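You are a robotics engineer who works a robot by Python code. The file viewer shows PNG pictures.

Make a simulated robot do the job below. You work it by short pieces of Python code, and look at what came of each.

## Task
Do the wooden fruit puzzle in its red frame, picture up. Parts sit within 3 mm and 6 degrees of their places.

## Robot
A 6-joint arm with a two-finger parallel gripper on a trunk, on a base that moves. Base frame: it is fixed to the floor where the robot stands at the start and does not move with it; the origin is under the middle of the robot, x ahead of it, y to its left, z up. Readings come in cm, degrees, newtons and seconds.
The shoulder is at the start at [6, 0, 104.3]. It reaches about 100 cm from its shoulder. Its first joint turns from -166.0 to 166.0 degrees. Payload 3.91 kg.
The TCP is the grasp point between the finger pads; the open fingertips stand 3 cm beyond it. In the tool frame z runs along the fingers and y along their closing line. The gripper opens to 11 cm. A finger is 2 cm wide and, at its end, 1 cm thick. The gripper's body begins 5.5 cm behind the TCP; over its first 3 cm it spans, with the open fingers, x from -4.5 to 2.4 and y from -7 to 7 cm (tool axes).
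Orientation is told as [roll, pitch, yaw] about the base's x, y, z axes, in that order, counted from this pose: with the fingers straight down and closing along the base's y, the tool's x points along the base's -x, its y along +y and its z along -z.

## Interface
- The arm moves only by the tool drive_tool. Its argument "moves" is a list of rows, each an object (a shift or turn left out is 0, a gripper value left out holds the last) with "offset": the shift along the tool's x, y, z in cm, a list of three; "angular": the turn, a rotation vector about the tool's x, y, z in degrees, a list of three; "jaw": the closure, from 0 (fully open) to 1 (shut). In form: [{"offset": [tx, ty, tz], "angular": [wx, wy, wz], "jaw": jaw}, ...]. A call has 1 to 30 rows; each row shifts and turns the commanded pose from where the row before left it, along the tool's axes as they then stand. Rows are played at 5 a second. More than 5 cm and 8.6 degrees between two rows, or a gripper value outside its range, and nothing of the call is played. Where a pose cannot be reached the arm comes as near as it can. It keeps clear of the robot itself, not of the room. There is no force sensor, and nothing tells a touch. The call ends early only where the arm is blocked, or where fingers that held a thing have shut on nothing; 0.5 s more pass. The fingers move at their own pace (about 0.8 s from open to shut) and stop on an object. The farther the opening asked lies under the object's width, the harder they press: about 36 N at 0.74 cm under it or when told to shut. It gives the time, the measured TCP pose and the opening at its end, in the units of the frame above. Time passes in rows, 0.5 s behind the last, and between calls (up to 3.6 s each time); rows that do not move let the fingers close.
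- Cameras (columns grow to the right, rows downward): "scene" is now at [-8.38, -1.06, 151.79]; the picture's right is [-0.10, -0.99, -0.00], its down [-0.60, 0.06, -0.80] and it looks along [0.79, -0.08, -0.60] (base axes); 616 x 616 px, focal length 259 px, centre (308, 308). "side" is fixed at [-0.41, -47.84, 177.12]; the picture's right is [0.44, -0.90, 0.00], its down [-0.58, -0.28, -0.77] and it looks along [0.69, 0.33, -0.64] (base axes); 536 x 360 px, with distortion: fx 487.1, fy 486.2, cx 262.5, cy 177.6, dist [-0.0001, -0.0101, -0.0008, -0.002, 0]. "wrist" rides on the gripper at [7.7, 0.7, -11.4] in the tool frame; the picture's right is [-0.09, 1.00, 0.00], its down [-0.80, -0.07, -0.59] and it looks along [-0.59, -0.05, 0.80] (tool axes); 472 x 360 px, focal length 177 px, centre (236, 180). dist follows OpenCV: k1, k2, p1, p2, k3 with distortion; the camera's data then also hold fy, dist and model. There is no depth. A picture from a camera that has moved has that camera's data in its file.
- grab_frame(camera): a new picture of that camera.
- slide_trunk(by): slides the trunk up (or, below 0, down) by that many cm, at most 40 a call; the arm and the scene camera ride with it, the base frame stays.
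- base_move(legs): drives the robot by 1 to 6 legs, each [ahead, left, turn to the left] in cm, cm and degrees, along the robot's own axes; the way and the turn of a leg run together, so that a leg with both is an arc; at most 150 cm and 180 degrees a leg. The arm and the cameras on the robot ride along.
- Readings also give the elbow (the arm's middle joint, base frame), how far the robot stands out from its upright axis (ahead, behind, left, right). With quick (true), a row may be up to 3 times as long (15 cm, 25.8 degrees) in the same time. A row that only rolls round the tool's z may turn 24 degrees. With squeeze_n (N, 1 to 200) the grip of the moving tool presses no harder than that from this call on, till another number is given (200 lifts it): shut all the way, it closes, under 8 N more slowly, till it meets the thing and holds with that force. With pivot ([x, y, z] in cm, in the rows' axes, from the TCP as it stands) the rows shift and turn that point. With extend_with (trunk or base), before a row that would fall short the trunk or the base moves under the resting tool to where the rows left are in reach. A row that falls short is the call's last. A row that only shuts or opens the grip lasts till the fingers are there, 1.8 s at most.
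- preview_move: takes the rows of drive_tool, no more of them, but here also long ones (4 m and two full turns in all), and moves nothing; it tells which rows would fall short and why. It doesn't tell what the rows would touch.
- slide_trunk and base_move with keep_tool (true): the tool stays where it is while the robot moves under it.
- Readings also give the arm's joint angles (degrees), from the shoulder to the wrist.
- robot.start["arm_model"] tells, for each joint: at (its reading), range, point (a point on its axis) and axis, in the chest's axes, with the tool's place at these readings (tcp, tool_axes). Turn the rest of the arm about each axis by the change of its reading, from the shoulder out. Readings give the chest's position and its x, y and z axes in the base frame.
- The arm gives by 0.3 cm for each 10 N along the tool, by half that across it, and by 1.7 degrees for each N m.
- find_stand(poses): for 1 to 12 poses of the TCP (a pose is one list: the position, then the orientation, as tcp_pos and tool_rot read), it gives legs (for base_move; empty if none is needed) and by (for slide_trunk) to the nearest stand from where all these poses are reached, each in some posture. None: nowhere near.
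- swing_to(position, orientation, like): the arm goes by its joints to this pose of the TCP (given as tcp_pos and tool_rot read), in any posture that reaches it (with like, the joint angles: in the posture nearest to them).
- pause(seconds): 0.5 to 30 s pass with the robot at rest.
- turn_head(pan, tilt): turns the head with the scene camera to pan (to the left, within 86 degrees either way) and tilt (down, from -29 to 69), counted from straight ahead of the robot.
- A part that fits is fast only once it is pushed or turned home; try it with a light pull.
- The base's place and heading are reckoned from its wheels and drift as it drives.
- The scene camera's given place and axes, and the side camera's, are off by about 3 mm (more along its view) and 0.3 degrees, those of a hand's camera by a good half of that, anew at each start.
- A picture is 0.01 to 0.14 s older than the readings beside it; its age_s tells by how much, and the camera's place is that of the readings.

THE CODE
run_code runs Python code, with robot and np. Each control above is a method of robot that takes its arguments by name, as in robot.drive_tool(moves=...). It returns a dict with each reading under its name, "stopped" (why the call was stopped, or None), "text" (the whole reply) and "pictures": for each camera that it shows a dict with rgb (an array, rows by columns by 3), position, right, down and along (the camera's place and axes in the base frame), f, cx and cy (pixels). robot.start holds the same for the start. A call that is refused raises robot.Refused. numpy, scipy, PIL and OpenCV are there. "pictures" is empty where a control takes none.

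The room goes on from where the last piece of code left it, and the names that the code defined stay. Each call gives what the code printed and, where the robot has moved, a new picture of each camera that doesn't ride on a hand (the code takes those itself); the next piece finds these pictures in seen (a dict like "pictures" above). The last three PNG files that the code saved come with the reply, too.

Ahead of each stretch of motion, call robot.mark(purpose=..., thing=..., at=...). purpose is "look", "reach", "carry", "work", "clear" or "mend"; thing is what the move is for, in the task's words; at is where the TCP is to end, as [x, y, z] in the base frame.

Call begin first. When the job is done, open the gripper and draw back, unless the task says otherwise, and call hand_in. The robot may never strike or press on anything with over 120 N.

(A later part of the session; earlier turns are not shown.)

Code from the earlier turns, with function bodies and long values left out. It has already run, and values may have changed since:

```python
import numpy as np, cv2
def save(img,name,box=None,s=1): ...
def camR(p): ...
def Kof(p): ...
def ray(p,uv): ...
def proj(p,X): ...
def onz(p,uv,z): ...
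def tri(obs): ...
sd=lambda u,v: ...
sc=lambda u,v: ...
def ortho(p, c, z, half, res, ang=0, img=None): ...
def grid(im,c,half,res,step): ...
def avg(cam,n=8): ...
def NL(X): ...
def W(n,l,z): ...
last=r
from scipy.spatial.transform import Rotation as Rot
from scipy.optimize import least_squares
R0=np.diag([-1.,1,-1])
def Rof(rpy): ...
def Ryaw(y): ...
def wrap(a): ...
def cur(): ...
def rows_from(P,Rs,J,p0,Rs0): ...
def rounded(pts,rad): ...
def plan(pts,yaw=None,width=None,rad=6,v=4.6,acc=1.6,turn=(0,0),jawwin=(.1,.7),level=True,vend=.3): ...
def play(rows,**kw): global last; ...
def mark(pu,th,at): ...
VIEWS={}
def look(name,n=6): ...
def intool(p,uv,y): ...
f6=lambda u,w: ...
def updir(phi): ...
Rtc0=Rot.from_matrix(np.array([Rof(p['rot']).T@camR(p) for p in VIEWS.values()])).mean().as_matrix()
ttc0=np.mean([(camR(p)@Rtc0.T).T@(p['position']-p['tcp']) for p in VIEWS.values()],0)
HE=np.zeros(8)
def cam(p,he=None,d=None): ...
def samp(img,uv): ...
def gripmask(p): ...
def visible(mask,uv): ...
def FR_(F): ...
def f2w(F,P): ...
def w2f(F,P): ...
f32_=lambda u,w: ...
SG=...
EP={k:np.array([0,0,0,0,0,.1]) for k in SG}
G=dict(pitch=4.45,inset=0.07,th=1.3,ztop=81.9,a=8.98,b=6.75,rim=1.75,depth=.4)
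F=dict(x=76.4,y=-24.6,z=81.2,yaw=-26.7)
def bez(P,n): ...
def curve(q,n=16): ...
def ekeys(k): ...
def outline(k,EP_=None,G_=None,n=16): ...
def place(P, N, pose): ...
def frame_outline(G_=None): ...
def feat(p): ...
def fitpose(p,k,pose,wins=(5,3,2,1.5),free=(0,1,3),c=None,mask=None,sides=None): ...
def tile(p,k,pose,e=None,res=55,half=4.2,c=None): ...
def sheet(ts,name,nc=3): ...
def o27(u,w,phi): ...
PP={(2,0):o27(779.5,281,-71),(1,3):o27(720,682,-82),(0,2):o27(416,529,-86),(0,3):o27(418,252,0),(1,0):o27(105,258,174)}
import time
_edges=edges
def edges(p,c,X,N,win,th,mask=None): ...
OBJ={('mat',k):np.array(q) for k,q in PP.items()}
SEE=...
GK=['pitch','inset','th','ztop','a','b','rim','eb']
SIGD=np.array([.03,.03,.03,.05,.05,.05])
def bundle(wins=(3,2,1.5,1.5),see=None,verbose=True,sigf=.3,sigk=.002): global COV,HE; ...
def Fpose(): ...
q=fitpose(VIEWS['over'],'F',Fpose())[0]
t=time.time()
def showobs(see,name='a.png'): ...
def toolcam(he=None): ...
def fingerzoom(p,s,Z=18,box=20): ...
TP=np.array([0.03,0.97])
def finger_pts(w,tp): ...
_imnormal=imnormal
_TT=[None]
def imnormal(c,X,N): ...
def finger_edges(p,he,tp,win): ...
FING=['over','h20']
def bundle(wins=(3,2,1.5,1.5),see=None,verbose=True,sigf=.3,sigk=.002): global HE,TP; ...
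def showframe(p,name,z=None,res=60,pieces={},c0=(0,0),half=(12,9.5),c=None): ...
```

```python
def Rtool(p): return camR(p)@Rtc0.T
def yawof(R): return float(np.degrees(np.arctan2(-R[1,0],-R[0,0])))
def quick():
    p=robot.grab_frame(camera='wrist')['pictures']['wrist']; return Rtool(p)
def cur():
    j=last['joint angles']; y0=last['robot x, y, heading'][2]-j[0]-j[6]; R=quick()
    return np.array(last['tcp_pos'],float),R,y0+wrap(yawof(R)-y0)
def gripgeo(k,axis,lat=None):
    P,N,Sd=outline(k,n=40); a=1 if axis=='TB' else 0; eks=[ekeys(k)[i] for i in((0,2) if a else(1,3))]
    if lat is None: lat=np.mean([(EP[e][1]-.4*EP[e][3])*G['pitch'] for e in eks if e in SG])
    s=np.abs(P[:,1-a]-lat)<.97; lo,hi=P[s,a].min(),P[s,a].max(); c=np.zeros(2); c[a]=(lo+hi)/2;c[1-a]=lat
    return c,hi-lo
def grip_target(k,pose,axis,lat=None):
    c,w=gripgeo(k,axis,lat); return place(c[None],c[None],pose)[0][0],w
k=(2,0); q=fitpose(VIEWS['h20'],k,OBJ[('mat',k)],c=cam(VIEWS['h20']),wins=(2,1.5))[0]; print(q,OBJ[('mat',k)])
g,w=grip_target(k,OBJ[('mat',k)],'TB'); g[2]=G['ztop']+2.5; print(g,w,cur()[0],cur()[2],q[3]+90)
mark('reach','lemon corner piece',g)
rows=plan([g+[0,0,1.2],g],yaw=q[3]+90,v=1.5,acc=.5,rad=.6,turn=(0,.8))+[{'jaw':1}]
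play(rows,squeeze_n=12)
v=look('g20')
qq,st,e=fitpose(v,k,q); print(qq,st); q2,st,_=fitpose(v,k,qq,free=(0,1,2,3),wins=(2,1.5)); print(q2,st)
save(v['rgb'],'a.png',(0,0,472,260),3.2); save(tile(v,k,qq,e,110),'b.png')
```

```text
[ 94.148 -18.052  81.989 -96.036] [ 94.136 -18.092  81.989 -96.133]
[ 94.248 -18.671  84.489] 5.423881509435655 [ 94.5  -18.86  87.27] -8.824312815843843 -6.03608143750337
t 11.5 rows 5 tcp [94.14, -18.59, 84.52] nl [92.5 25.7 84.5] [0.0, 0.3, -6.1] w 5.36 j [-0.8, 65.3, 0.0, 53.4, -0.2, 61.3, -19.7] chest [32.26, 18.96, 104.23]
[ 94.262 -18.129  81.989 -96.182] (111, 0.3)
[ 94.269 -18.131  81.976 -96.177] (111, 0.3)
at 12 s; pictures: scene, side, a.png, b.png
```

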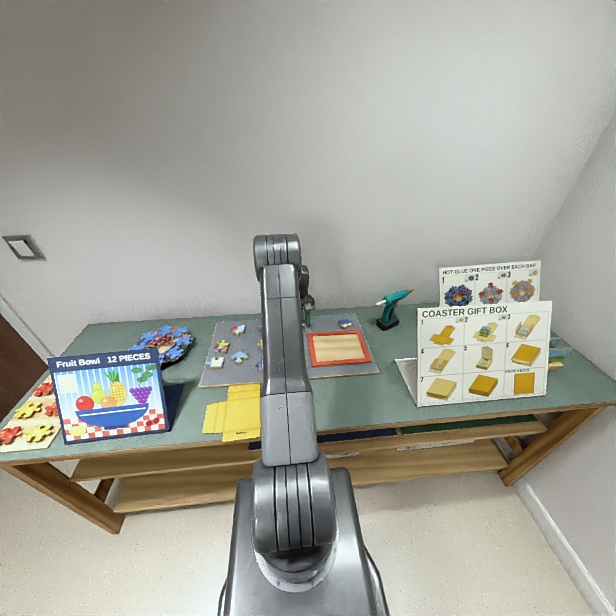

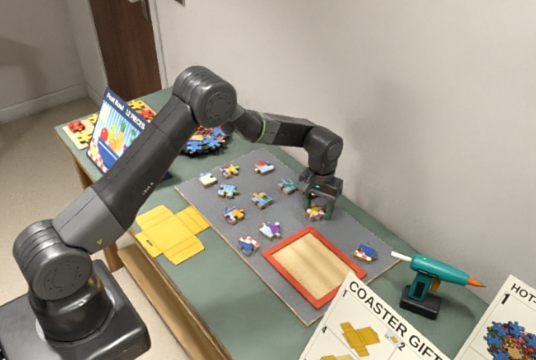

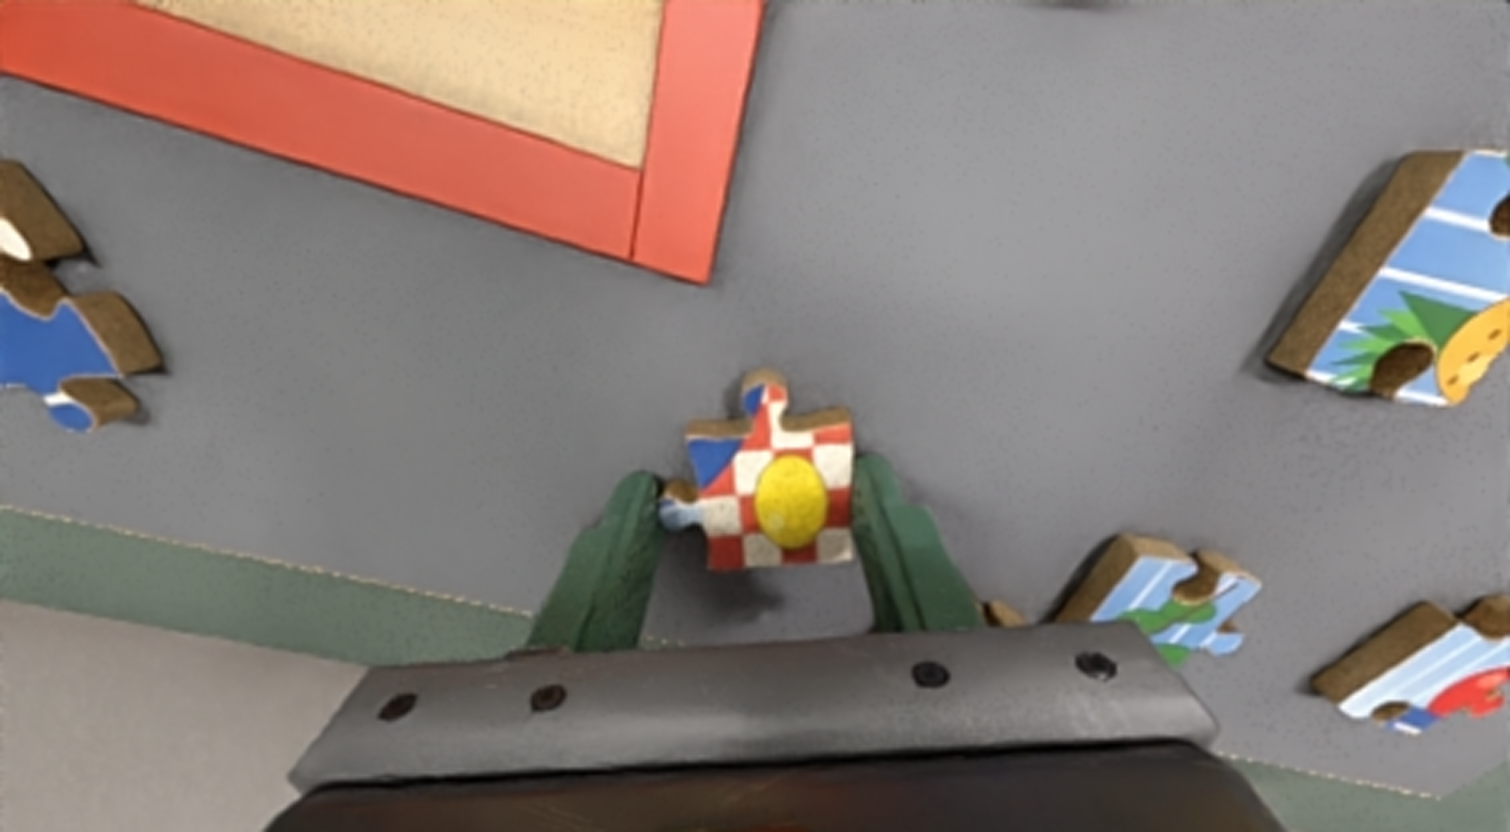

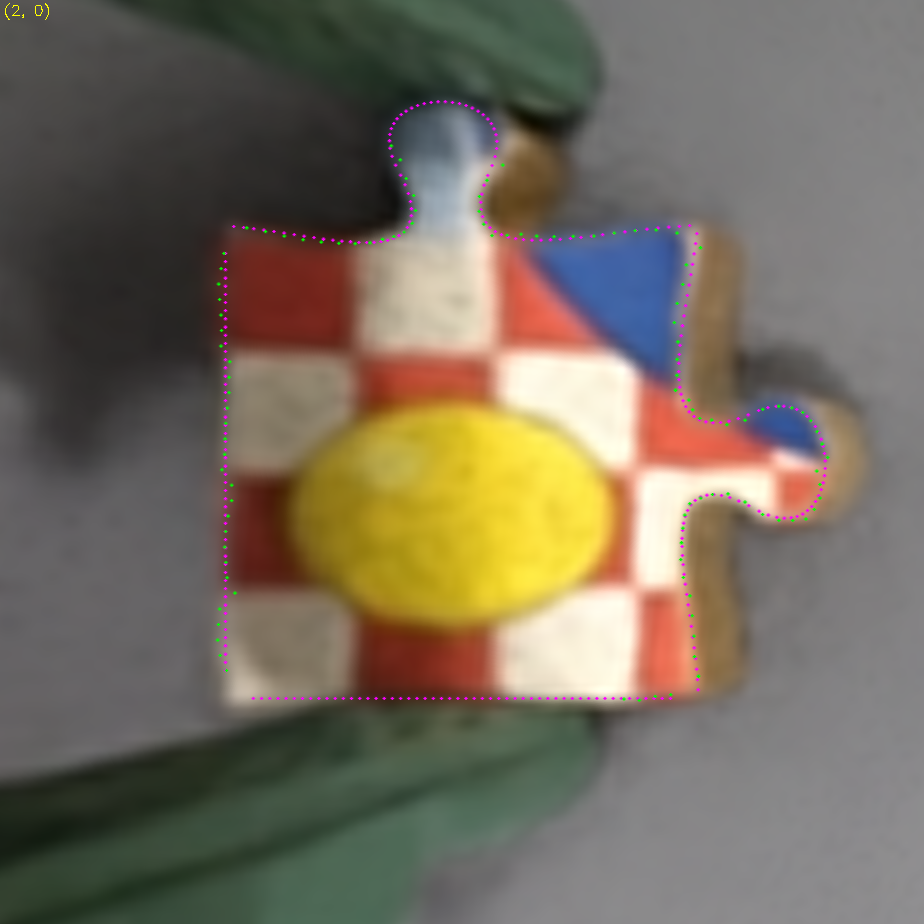

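```python
SIGD=np.array([.05,.05,.04,.1,.1,.1])
OBJ[('mat',(2,0),'g')]=qq.copy()
SEE+=[('g20','F'),('g20',('mat',(2,0),'g')),('g20',('mat',(0,2))),('g20',('mat',(0,3))),('g20',('mat',(2,1))),('g20',('mat',(1,0)))]
bundle((3,2,1.5,1.5))
def truepose(p):
    d=p.get('d',np.zeros(6)); return p['tcp']+d[:3],Rot.from_rotvec(d[3:],degrees=True).as_matrix()@Rtool(p)
def rpy(R): return Rot.from_matrix(R@R0).as_euler('xyz',degrees=True)
for vn,p in VIEWS.items():
    t_,R_=truepose(p); print(vn,p['tcp'],rpy(Rtool(p)),p['rot'],'|',t_,rpy(R_),Rtool(p).T@(p['position']-p['tcp']))
print(OBJ[('mat',(2,0),'g')],OBJ[('mat',(2,0))])
```

```text
HE [ 0.191  0.094 -0.012  0.189 -0.092  0.054 -0.033  0.   ] +- [0.043 0.028 0.065 0.07  0.094 0.096 0.281 0.001] TP [0.03  0.964]
G ['pitch', 'inset', 'th', 'ztop', 'a', 'b', 'rim', 'eb'] [ 4.404  0.061  1.144 82.03   8.867  6.688  1.693  0.535] +- [0.023 0.005 0.015 0.109 0.042 0.03  0.011 0.083]
F [ 76.315 -24.333  81.808 -26.655] [0.059 0.062 0.122 0.117]
worst [('over', ('mat', (1, 0)), 1, 28, 0.34), ('g20', ('mat', (0, 3)), 1, 21, 0.32)]
('d', 'over') [ 0.022  0.042 -0.007  0.007 -0.003  0.02 ]
('d', 'h20') [-0.012 -0.051  0.045 -0.086 -0.007 -0.026]
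('d', 'g20') [-0.01   0.009 -0.038 -0.031 -0.024  0.035]
over [ 84.99 -18.05  96.07] [  0.072   0.029 -26.776] [0.1, 0.0, -26.8] | [ 85.012 -18.008  96.063] [  0.08    0.03  -26.755] [  7.499   0.68  -11.435]
h20 [ 94.5  -18.86  87.27] [-0.072  0.071 -8.824] [-0.1, 0.1, -8.8] | [ 94.488 -18.911  87.315] [-0.156  0.051 -8.85 ] [  7.687   0.717 -11.311]
g20 [ 94.14 -18.59  84.52] [-0.061  0.162 -6.136] [0.0, 0.3, -6.1] | [ 94.13  -18.581  84.482] [-0.09   0.135 -6.101] [  7.522   0.611 -11.399]
[ 94.214 -18.11   82.03  -96.196] [ 94.145 -18.108  82.03  -96.234]
at 12 s; pictures: none, as the robot has not moved
```

```python
HE[:3]+=ttc0-np.array([7.68,.68,-11.39]); ttc0=np.array([7.68,.68,-11.39])
def camtcp(p): return p['position']-Rtool(p)@ttc0
for p in VIEWS.values(): p['tcp_read']=p['tcp']; p['tcp']=camtcp(p); p['t']=0
def look(name,n=6):
    p=avg('wrist',n); p['tcp_read']=np.array(last['tcp_pos']); p['tcp']=camtcp(p); p['rot']=list(last['tool_rot']); p['w']=last['gripper_width']; p['j']=list(last['joint angles']); p['t']=last['time']; VIEWS[name]=p
    global NOW; NOW=p; return p
NOW=VIEWS['g20']; NOW['t']=last['time']
def cur():
    j=last['joint angles']; y0=last['robot x, y, heading'][2]-j[0]-j[6]
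    if NOW['t']!=last['time']: look('tmp',1)
    t_,R=truepose(NOW); return t_,R,y0+wrap(yawof(R)-y0)
bundle((2,1.5))
G['depth']=.5; G['zin']=F['z']-G['depth']+G['th']
def slot(k,z=None):
    X=f2w(F,[(k[1]-1.5)*G['pitch'],(1-k[0])*G['pitch'],0]); X[2]=G['zin'] if z is None else z; return np.r_[X,F['yaw']]
def tool_for(q,target,psi=None):
    # piece now at q (world), returns tcp and yaw that bring it to target
    p0,R,y0=cur(); dy=wrap(target[3]-q[3])
    if psi is not None: dy+=360*np.round((F['yaw']+psi-(y0+dy))/360)
    return target[:3]+Rot.from_euler('z',dy,degrees=True).apply(p0-q[:3]),y0+dy
q=OBJ[('mat',(2,0),'g')]
T,Y=tool_for(q,slot(k,83.7),90); print(T,Y,NL(T))
HZ=cur()[0][2]-q[2]; print('tcp above top',HZ)
def inhand(q):
    p0,R,y0=cur(); return R.T@(q[:3]-p0),q[3]-y0
def fromhand(h):
    p0,R,y0=cur(); return np.r_[p0+R@h[0],wrap(y0+h[1])]
HAND=inhand(q); print(HAND)
p0=cur()[0]
rows=plan([np.r_[p0[:2],88.3],np.r_[T[:2],88.3],T],yaw=Y,rad=[2,2],turn=(1.3,.5),v=4,acc=1.2,level=False)
print(len(rows),robot.preview_move(moves=rows)['text'])
mark('carry','lemon corner piece',T-[0,0,83.7-G['zin']])
play(rows)
v=look('p20'); save(v['rgb'],'a.png',(0,0,472,260),3.2)
qq,st,e=fitpose(v,k,fromhand(HAND)); print(inhand(qq),st); q2,st,_=fitpose(v,k,qq,free=(0,1,2,3),wins=(2,1.5)); print(inhand(q2),st)
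save(tile(v,k,qq,e,110),'b.png')
```

```text
HE [ 0.109  0.101 -0.024  0.157 -0.056  0.025  0.013  0.   ] +- [0.043 0.028 0.065 0.071 0.094 0.096 0.281 0.001] TP [0.034 0.966]
G ['pitch', 'inset', 'th', 'ztop', 'a', 'b', 'rim', 'eb'] [ 4.401  0.066  1.145 82.062  8.867  6.692  1.696  0.626] +- [0.023 0.005 0.015 0.109 0.042 0.03  0.011 0.08 ]
F [ 76.382 -24.336  81.807 -26.643] [0.059 0.062 0.122 0.117]
worst [('over', ('mat', (1, 0)), 1, 28, 0.34)]
('d', 'over') [ 0.024  0.053 -0.009  0.004  0.001  0.016]
('d', 'h20') [-0.015 -0.057  0.046 -0.066  0.007 -0.022]
('d', 'g20') [-0.009  0.005 -0.037 -0.024 -0.024  0.042]
[ 75.944 -16.641  86.13 ] 63.75467216864504 [[75.3 19.3 86.1]]
tcp above top 2.429703291909348
(array([0.07 , 0.563, 2.429]), np.float64(-90.39763609048131))
12 every row is in reach
t 14.4 rows 12 tcp [75.79, -16.59, 86.05] nl [75.2 19.2 86. ] [-0.1, 0.1, 63.7] w 5.36 j [6.4, 48.7, 0.0, 88.1, -0.1, 43.0, -96.8] chest [32.2, 18.96, 104.23]
(array([0.036, 0.558, 2.429]), np.float64(-89.89017678880202)) (98, 0.31)
(array([-0.003,  0.555,  2.505]), np.float64(-90.0047758497285)) (99, 0.34)
at 14 s; pictures: scene, side, a.png, b.png
```

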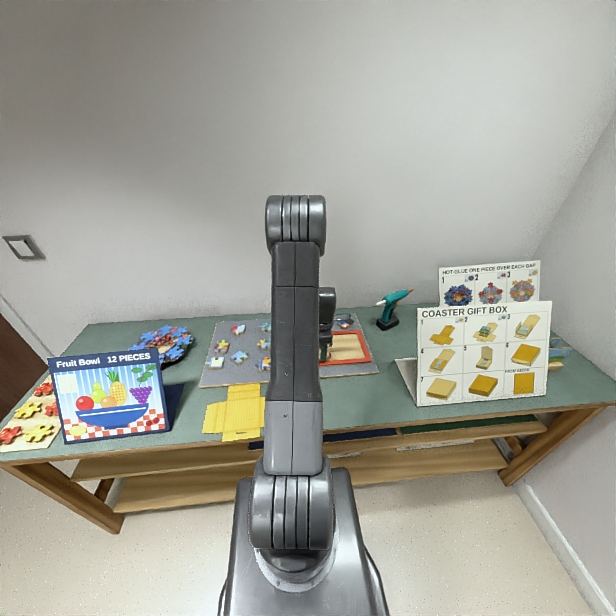

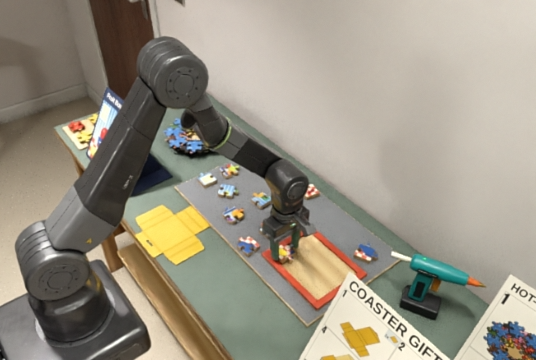

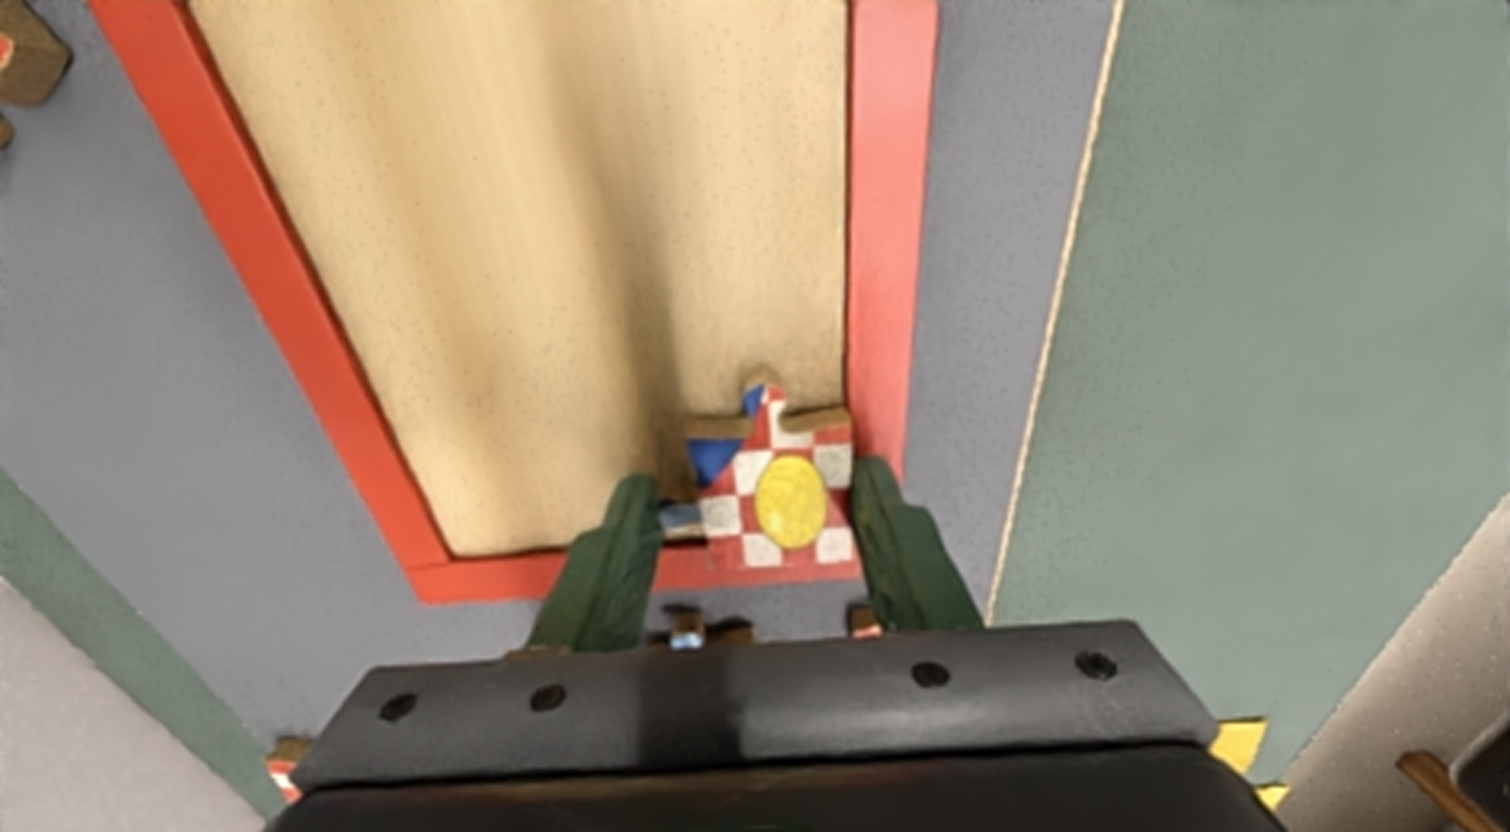

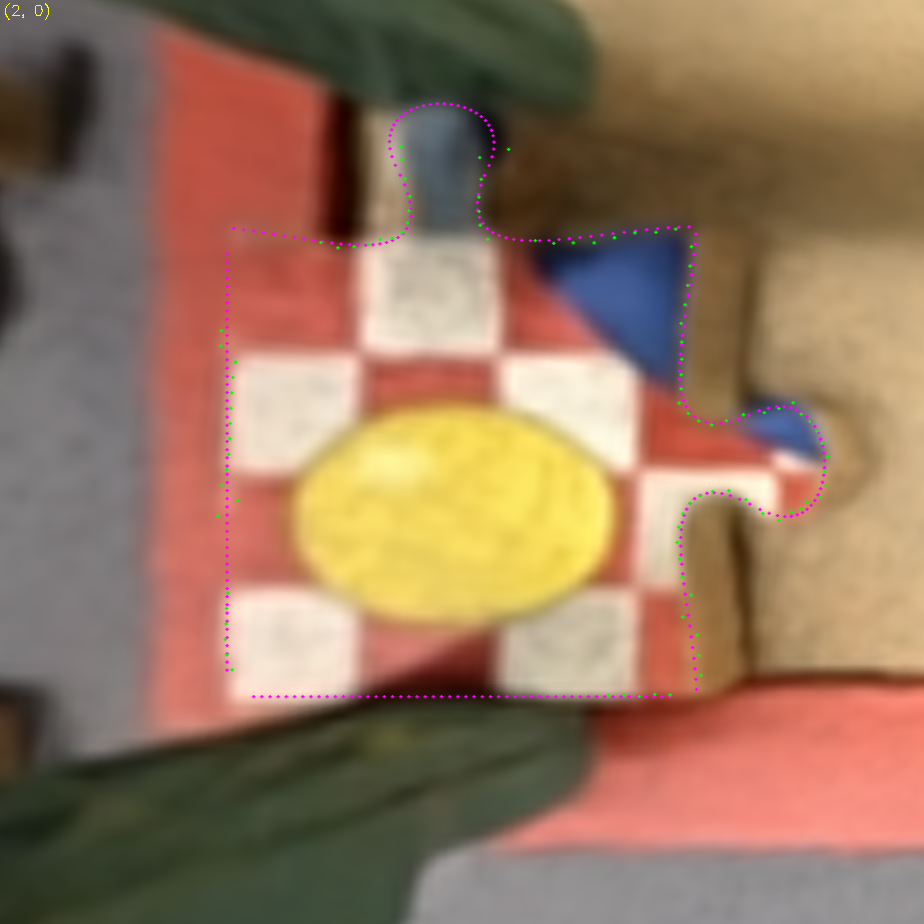

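```python
def piecemask(p,items,dil=5,c=None):
    c=c or cam(p,d=p.get('d')); m=np.zeros((360,472),np.uint8)
    for k,q in items:
        P,N,_=outline(k); X=place(P,N,q)[0]
        if (((X-c['position'])@c['along'])<2).any(): continue
        uv=proj(c,np.vstack([X,X-[0,0,G['th']]]))
        if np.abs(uv).max()>3000: continue
        cv2.fillConvexPoly(m,cv2.convexHull(np.round(uv).astype(np.int32)),1)
    return cv2.dilate(m,np.ones((dil,dil),np.uint8))>0
v['fmask']=piecemask(v,[(k,qq)]); SEE+=[('p20','F')]
bundle((4,3,2,1.5,1.5))
showframe(v,'a.png',res=75,pieces={k:fromhand(HAND)},c0=(-4,0),half=(8,9.5))
c=cam(v,d=v['d'])
import matplotlib; matplotlib.use('Agg'); import matplotlib.pyplot as plt
fig,ax=plt.subplots(3,1,figsize=(13,11))
s=np.arange(-.8,2.2,.01)
for a,(nm,pts) in zip(ax,[('top',[[(x,G['b']+t,0) for t in s] for x in np.linspace(-5,1,40)]),('left',[[(-G['a']-t,y,0) for t in s] for y in np.linspace(3,6,40)]),('bottom',[[(x,-G['b']-t,0) for t in s] for x in np.linspace(-2,2,40)])]):
    pr=samp(v['f32'],proj(c,f2w(F,np.array(pts)))).mean(0)
    for i,col in enumerate('rgb'): a.plot(s,pr[:,i],col)
    a.plot(s,pr@[.299,.587,.114],'k');a.set_title(nm);a.set_xticks(np.arange(-.8,2.2,.1));a.grid()
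plt.tight_layout();plt.savefig('b.png');plt.close()
print(w2f(F,c['position']))
```

```text
HE [ 0.143  0.13  -0.1    0.195 -0.03   0.11   0.004  0.   ] +- [0.04  0.025 0.057 0.066 0.086 0.089 0.273 0.001] TP [0.06  0.969]
G ['pitch', 'inset', 'th', 'ztop', 'a', 'b', 'rim', 'eb'] [ 4.389  0.062  1.141 82.166  8.835  6.666  1.678  0.569] +- [0.02  0.004 0.015 0.088 0.029 0.02  0.008 0.081]
F [ 76.36  -24.239  82.011 -26.74 ] [0.04  0.04  0.08  0.105]
worst [('over', ('mat', (1, 0)), 1, 28, 0.36), ('g20', ('mat', (0, 3)), 1, 21, 0.32)]
('d', 'over') [ 0.037  0.071 -0.01  -0.003  0.005  0.015]
('d', 'h20') [-0.028 -0.033  0.046 -0.066 -0.024 -0.039]
('d', 'g20') [-0.028  0.022 -0.03   0.007 -0.038  0.024]
('d', 'p20') [ 0.019 -0.06  -0.007 -0.066 -0.002 -0.027]
Traceback (most recent call last):
  File "code19", line 15, in <module>
    import matplotlib; matplotlib.use('Agg'); import matplotlib.pyplot as plt
    ^^^^^^^^^^^^^^^^^
ModuleNotFoundError: No module named 'matplotlib'
at 14 s; pictures: a.png
```

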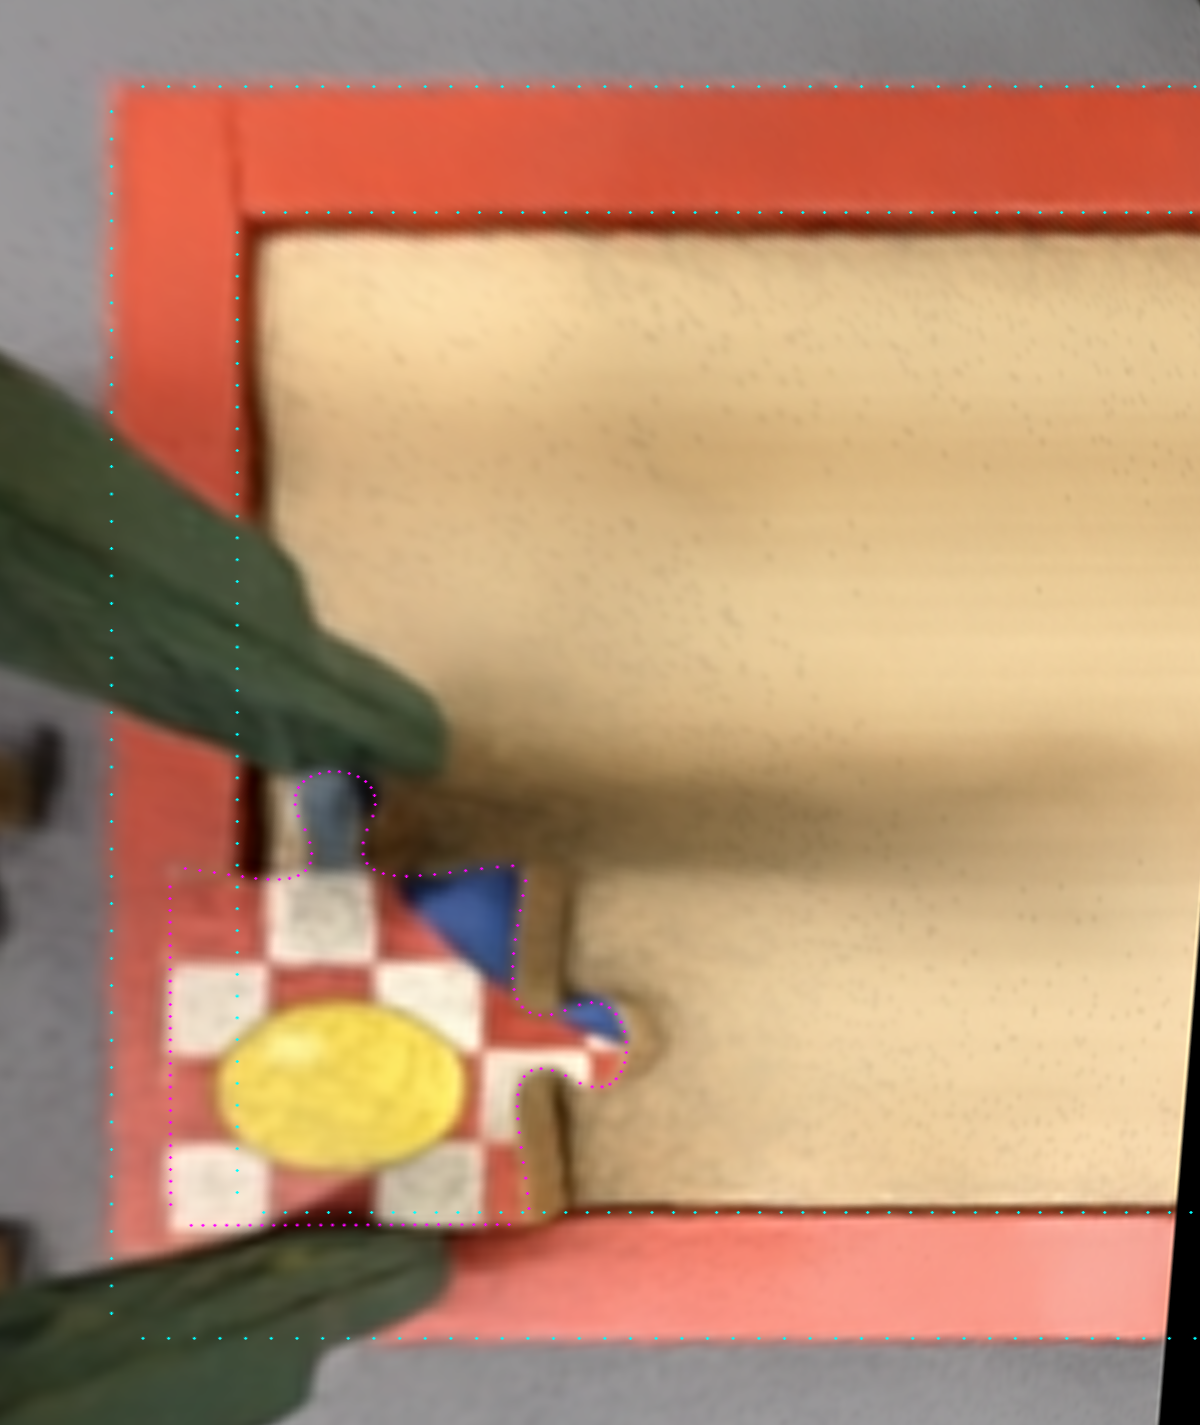

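```python
def plot(s,pr,title,Wd=1400,Ht=330):
    im=np.full((Ht,Wd,3),255,np.uint8); X=lambda t:(t-s[0])/(s[-1]-s[0])*(Wd-1)
    for t in np.arange(np.ceil(s[0]*10)/10,s[-1],.1):
        cv2.line(im,(int(X(t)),0),(int(X(t)),Ht),(215,215,215),1); cv2.putText(im,'%.1f'%t,(int(X(t))-12,Ht-3),0,.4,(0,0,0),1)
    for y,col in [(pr[:,0],(255,0,0)),(pr[:,1],(0,170,0)),(pr[:,2],(0,0,255)),(pr@[.299,.587,.114],(0,0,0))]:
        cv2.polylines(im,[np.c_[X(s),Ht-15-y/255*(Ht-20)].astype(np.int32)],False,col,1,cv2.LINE_AA)
    cv2.putText(im,title,(600,15),0,.6,(0,0,0),1); return im
s=np.arange(-.8,2.2,.01); ims=[]
for vn,nm,pts in [('p20','top',[[(x,G['b']+t,0) for t in s] for x in np.linspace(-5,1,40)]),('p20','left',[[(-G['a']-t,y,0) for t in s] for y in np.linspace(4.6,6.2,40)]),('p20','bottom',[[(x,-G['b']-t,0) for t in s] for x in np.linspace(-2,2,40)]),('over','right',[[(G['a']+t,y,0) for t in s] for y in np.linspace(-6,0,40)])]:
    p=VIEWS[vn]; c=cam(p,d=p['d']); ims.append(plot(s,samp(p['f32'],proj(c,f2w(F,np.array(pts)))).mean(0),vn+' '+nm)); print(w2f(F,c['position']))
save(np.vstack(ims),'a.png')
```

```text
[ 1.368 -4.656 15.629]
[ 1.368 -4.656 15.629]
[ 1.368 -4.656 15.629]
[-10.29   -2.712  25.589]
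at 14 s; pictures: a.png
```

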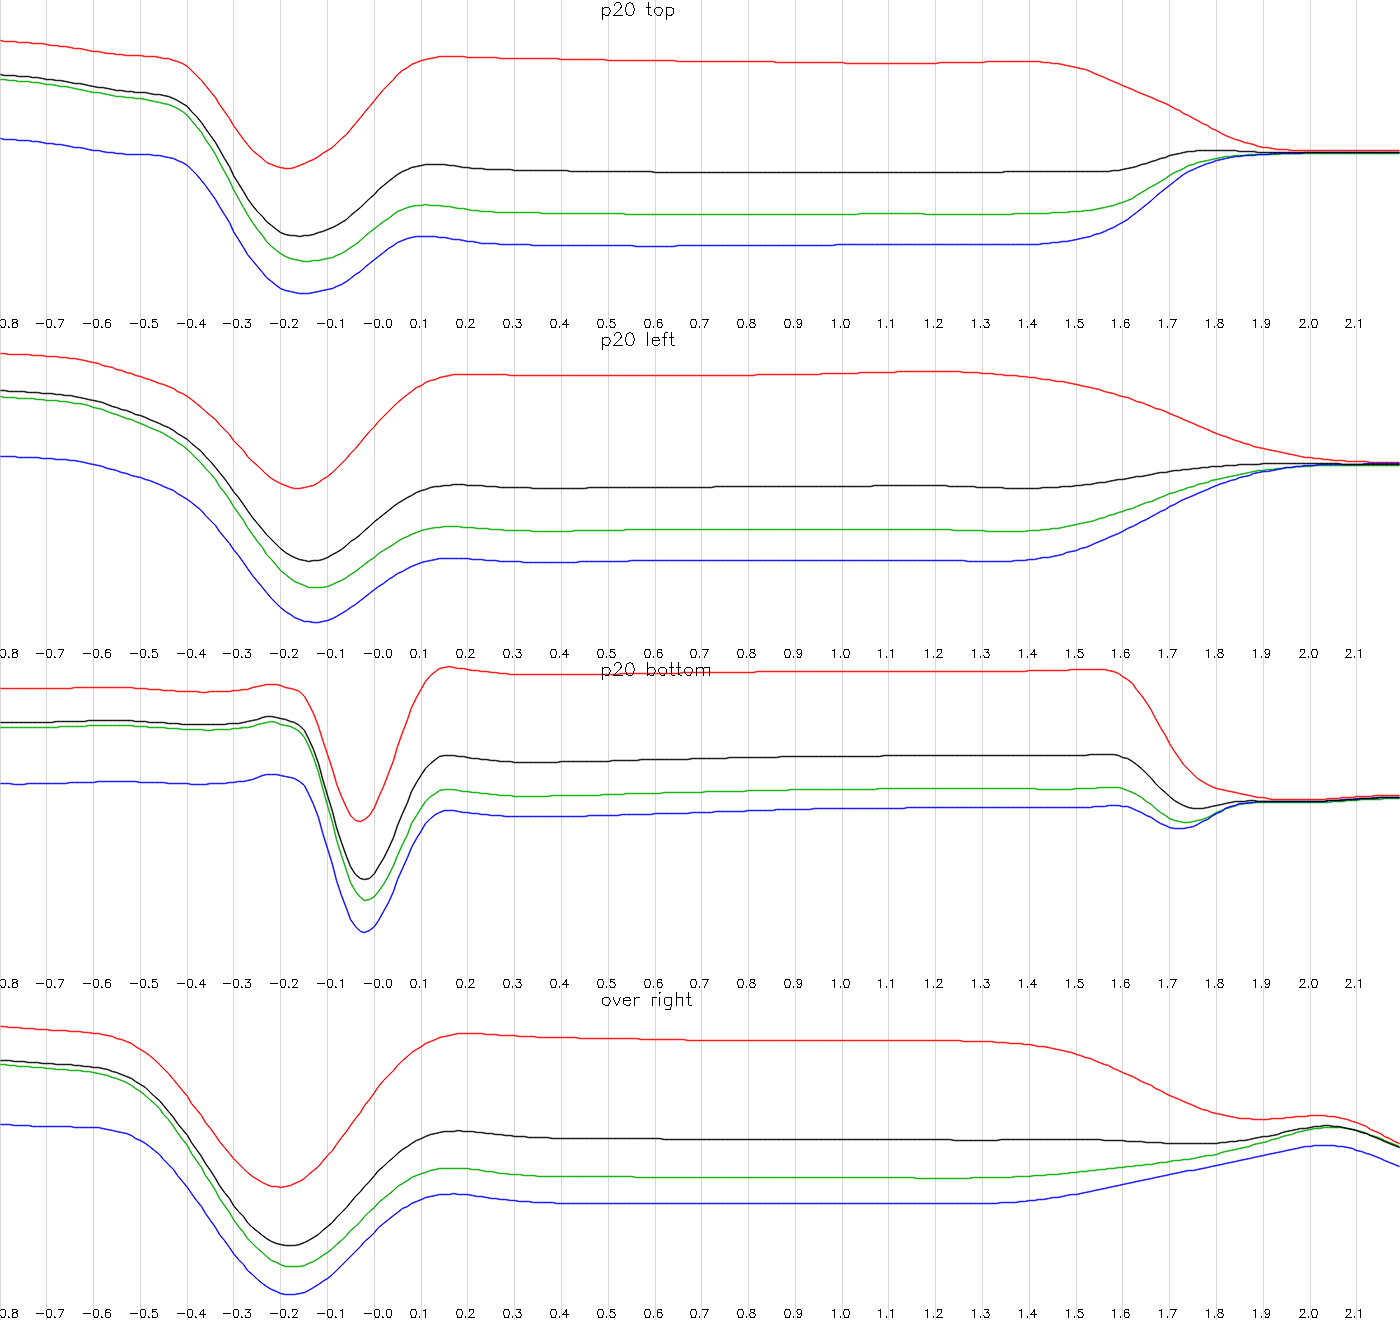

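```python
G['zin']=F['z']-G['depth']+G['th']
def hand_in_view(p,q):
    t_,R=truepose(p); return R.T@(q[:3]-t_),wrap(q[3]-yawof(R))
hg=hand_in_view(VIEWS['g20'],OBJ[('mat',(2,0),'g')]); print(hg)
qq,st,e=fitpose(v,k,fromhand(hg),wins=(2,1.5,1.5)); hp=inhand(qq); print(hp,st,gripgeo(k,'TB'))
HAND=((hg[0]+hp[0])/2,-90.)
q=fromhand(HAND); print('piece now in frame',w2f(F,q[:3])-w2f(F,slot(k)[:3]),wrap(q[3]-F['yaw']),'tilt',rpy(cur()[1]))
T,Y=tool_for(q,slot(k)); print(T,Y,'tips above rim',T[2]-3-F['z'])
T[2]=max(T[2]+.03,F['z']+3.07)
rows=plan([T+[0,0,.75],T],yaw=Y,v=.5,acc=.2,rad=.15,turn=(0,.75),level=False,vend=.15)
play(rows)
v=look('s20'); v['fmask']=piecemask(v,[(k,fromhand(HAND))])
def locate(p,objs=(),wins=(3,2,1.5,1.5),frame=True):
    d=np.zeros(6); m=gripmask(p)|p.get('xmask',False)
    items=[(place(*outline(o[1])[:2],OBJ[o]),G['th'],m,outline(o[1])[2],p.get('sides',{}).get(o)) for o in objs]
    if frame: items.append((place(*frame_outline()[:2],Fpose()),G['depth'],m|p.get('fmask',False),None,None))
    for win in wins:
        c=cam(p,d=d); O=[]
        for (X,N),th,mm,Sd,sd_ in items:
            e=edges(p,c,X,N,win,th,mm); ok=e['ok']
            if sd_ is not None: ok&=np.isin(Sd,sd_)
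            O.append((X[ok],e['uv'][ok],e['n'][ok],e['w'][ok]))
        X,uv,n_,w=[np.concatenate([o[i] for o in O]) for i in range(4)]
        if len(X)<20: break
        r0=((proj(c,X)-uv)*n_).sum(1); ww=w/np.sqrt(1+(r0/(.3*win))**2)/.5
        s=least_squares(lambda x:np.r_[((proj(cam(p,d=x),X)-uv)*n_).sum(1)*ww,x/SIGD],d); d=s.x
    p['d']=d; print('located',d,len(X),np.median(np.abs(r0)).round(2) if len(X)>=20 else None)
locate(v)
qq,st,e=fitpose(v,k,fromhand(HAND),wins=(2,1.5,1.5)); print(inhand(qq),st)
def err(k,q): return np.r_[w2f(F,q[:3])-w2f(F,slot(k)[:3]),wrap(q[3]-F['yaw'])]
print('err',err(k,qq))
save(v['rgb'],'a.png',(100,60,340,220),6)
```

```text
(array([0.116, 0.575, 2.333]), np.float64(-90.25311763217123))
(array([0.1  , 0.566, 2.333]), np.float64(-90.06684793578084)) (98, 0.32) (array([-0.171,  0.56 ]), np.float64(5.384450053997648))
piece now in frame [ 0.238 -0.083  1.163] 0.5013844421838201 tilt [-0.056  0.016 63.761]
[ 75.959 -16.544  84.986] 63.26003384542726 tips above rim -0.02544025876848366
t 15.5 rows 4 tcp [76.04, -16.5, 85.1] nl [75.3 19.4 85.1] [-0.2, 0.0, 63.2] w 5.36 j [6.2, 49.9, 0.0, 88.2, 0.0, 41.8, -96.1] chest [32.19, 18.98, 104.23]
located [ 0.068  0.054  0.031 -0.032  0.009  0.088] 178 0.14
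(array([0.099, 0.566, 2.333]), np.float64(-89.86439281236956)) (105, 0.34)
err [ 0.007 -0.016  0.202  0.026]
at 16 s; pictures: scene, side, a.png
```

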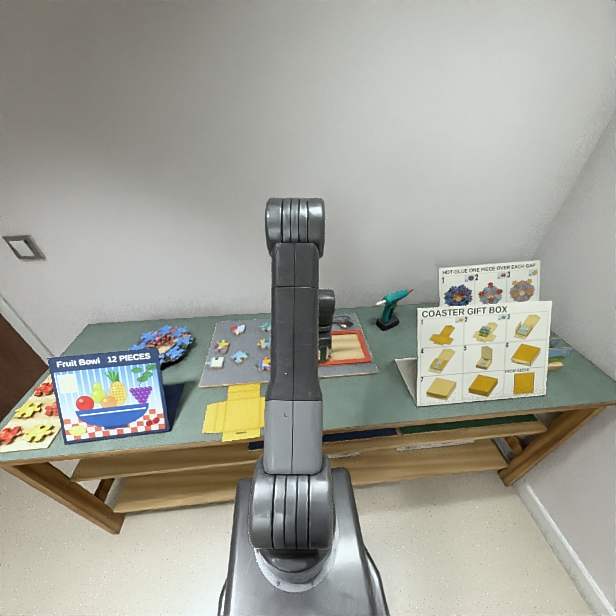

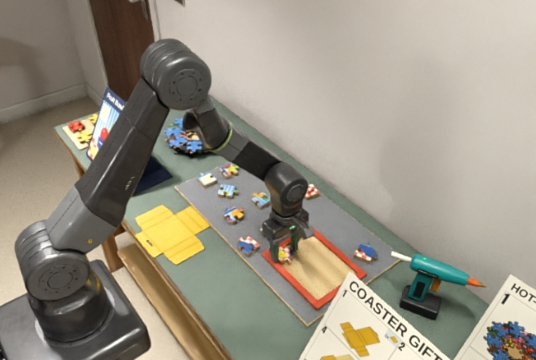

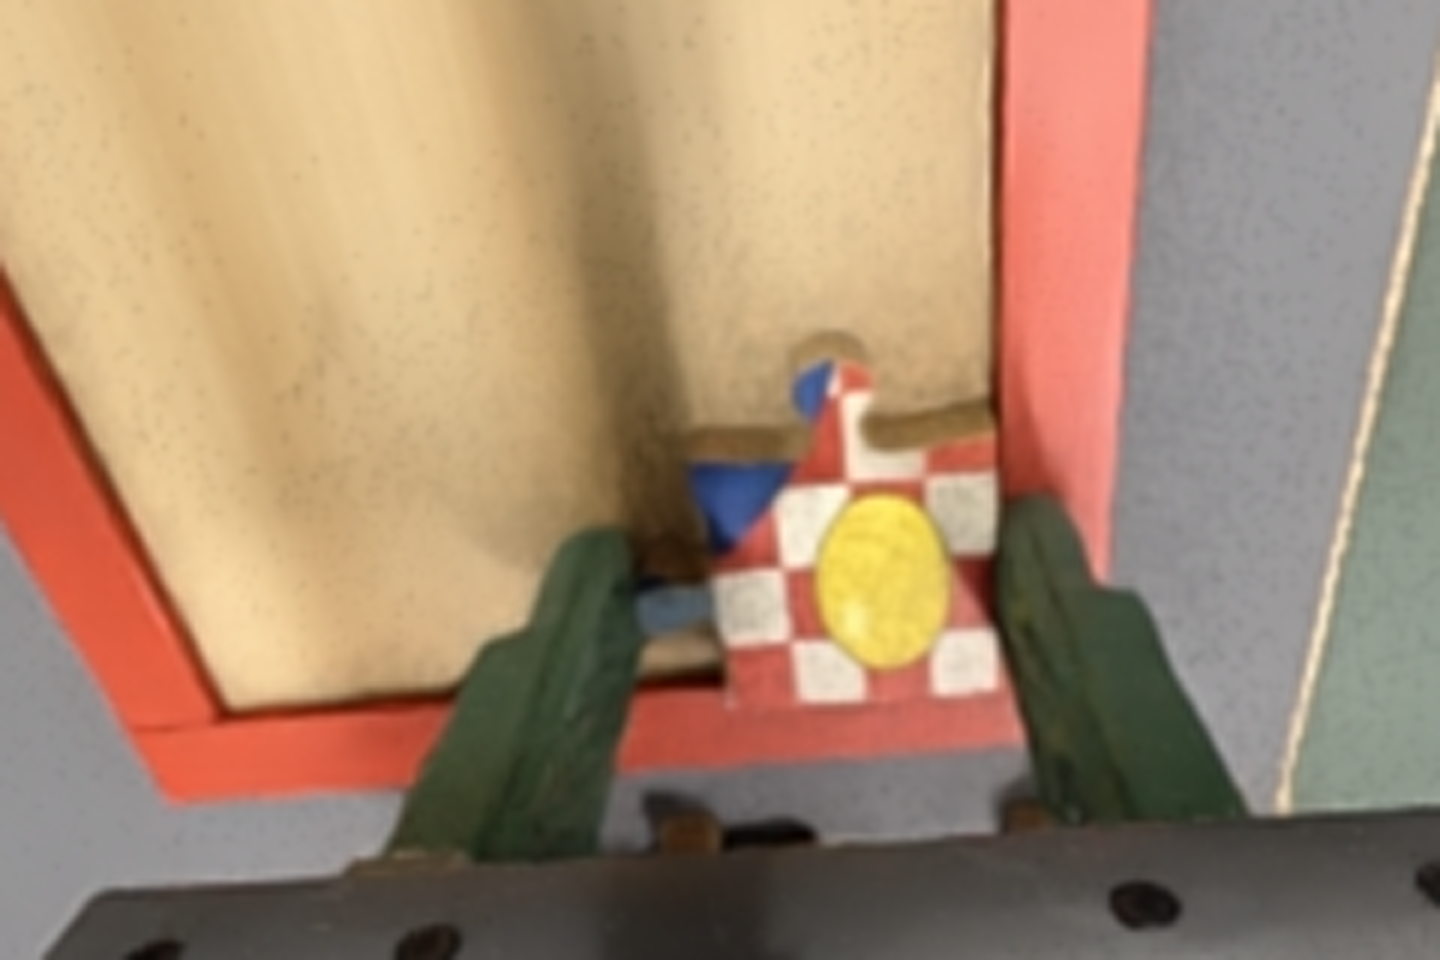

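```python
mark('clear','lemon corner piece',cur()[0]+[0,0,3])
qb=qq.copy()
play([{'jaw':1-6.9/11}])
v=look('r20'); v['fmask']=piecemask(v,[(k,slot(k))]); locate(v)
qq,st,e=fitpose(v,k,slot(k),wins=(3,2,1.5,1.5)); print('err',err(k,qq),st)
q2,st,_=fitpose(v,k,qq,free=(0,1,2,3),wins=(2,1.5)); print(err(k,q2),st)
save(v['rgb'],'a.png',(100,60,340,220),6); save(tile(v,k,qq,e,110),'b.png')
```

```text
t 16.3 rows 1 tcp [76.03, -16.52, 85.06] nl [75.3 19.4 85.1] [0.0, 0.0, 63.1] w 6.84 j [6.2, 49.9, 0.0, 88.1, 0.0, 41.9, -96.2] chest [32.2, 18.97, 104.22]
located [ 0.14  -0.031  0.047  0.007 -0.045 -0.089] 178 0.17
err [-0.067 -0.024  0.     0.327] (142, 0.43)
[-0.013 -0.015  0.105  0.335] (143, 0.43)
at 16 s; pictures: scene, side, a.png, b.png
```

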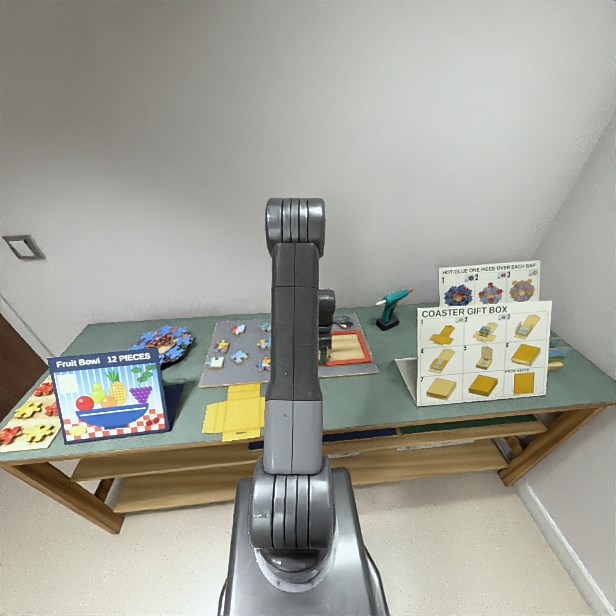

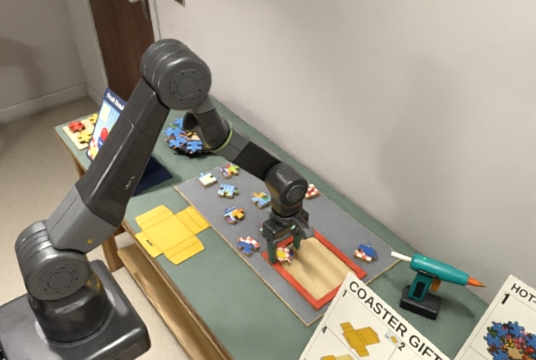

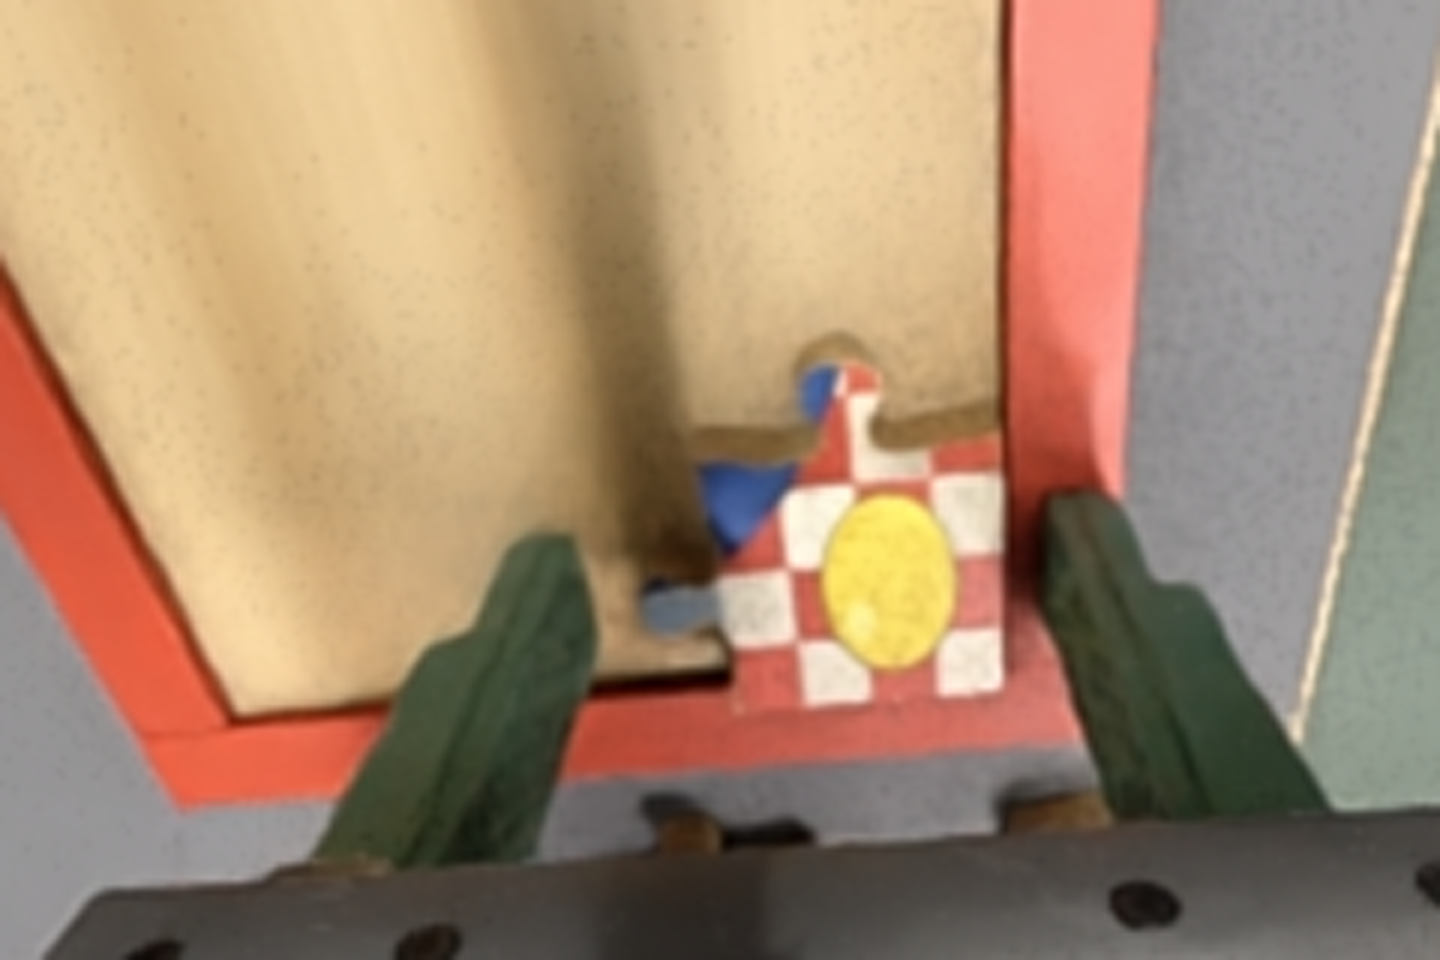

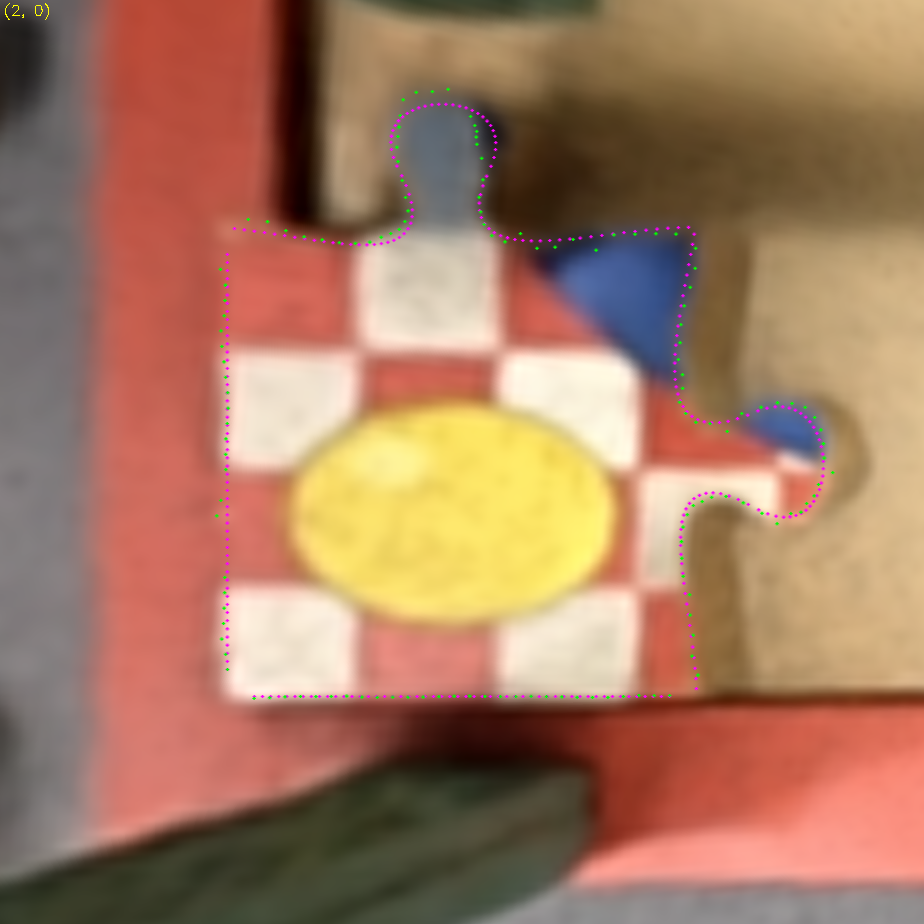

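```python
def gray(p): g=cv2.cvtColor(p['f32'],cv2.COLOR_RGB2GRAY); return g/g[:120].mean()*140
a,b=gray(VIEWS['s20']),gray(VIEWS['r20'])
save(np.clip(128+3*(b-a),0,255).astype(np.uint8),'a.png',(0,0,472,260),3.2)
def shift(a,b,box,mode=cv2.MOTION_TRANSLATION):
    A=a[box[1]:box[3],box[0]:box[2]]; M=np.float32([[1,0,box[0]],[0,1,box[1]]])
    cc,M=cv2.findTransformECC(A,b,M,mode,(3,100,1e-6),None,1); M[:,2]-=box[:2]; return round(cc,3),M.ravel()
for n_,bx in [('knob',(205,190,236,200)),('mat edge',(320,10,355,120)),('frame corner',(112,160,150,198)),('lemon',(224,140,262,172)),('blue',(2,2,25,45))]:
    print(n_,shift(a,b,bx))
```

```text
knob (0.991, array([ 1.   ,  0.   , -0.132,  0.   ,  1.   ,  0.197], dtype=float32))
mat edge (0.993, array([1.   , 0.   , 0.079, 0.   , 1.   , 0.142], dtype=float32))
frame corner (0.994, array([1.   , 0.   , 1.141, 0.   , 1.   , 0.844], dtype=float32))
lemon (0.946, array([1.   , 0.   , 1.027, 0.   , 1.   , 0.216], dtype=float32))
blue (0.983, array([ 1.   ,  0.   , -0.627,  0.   ,  1.   ,  0.048], dtype=float32))
at 16 s; pictures: a.png
```

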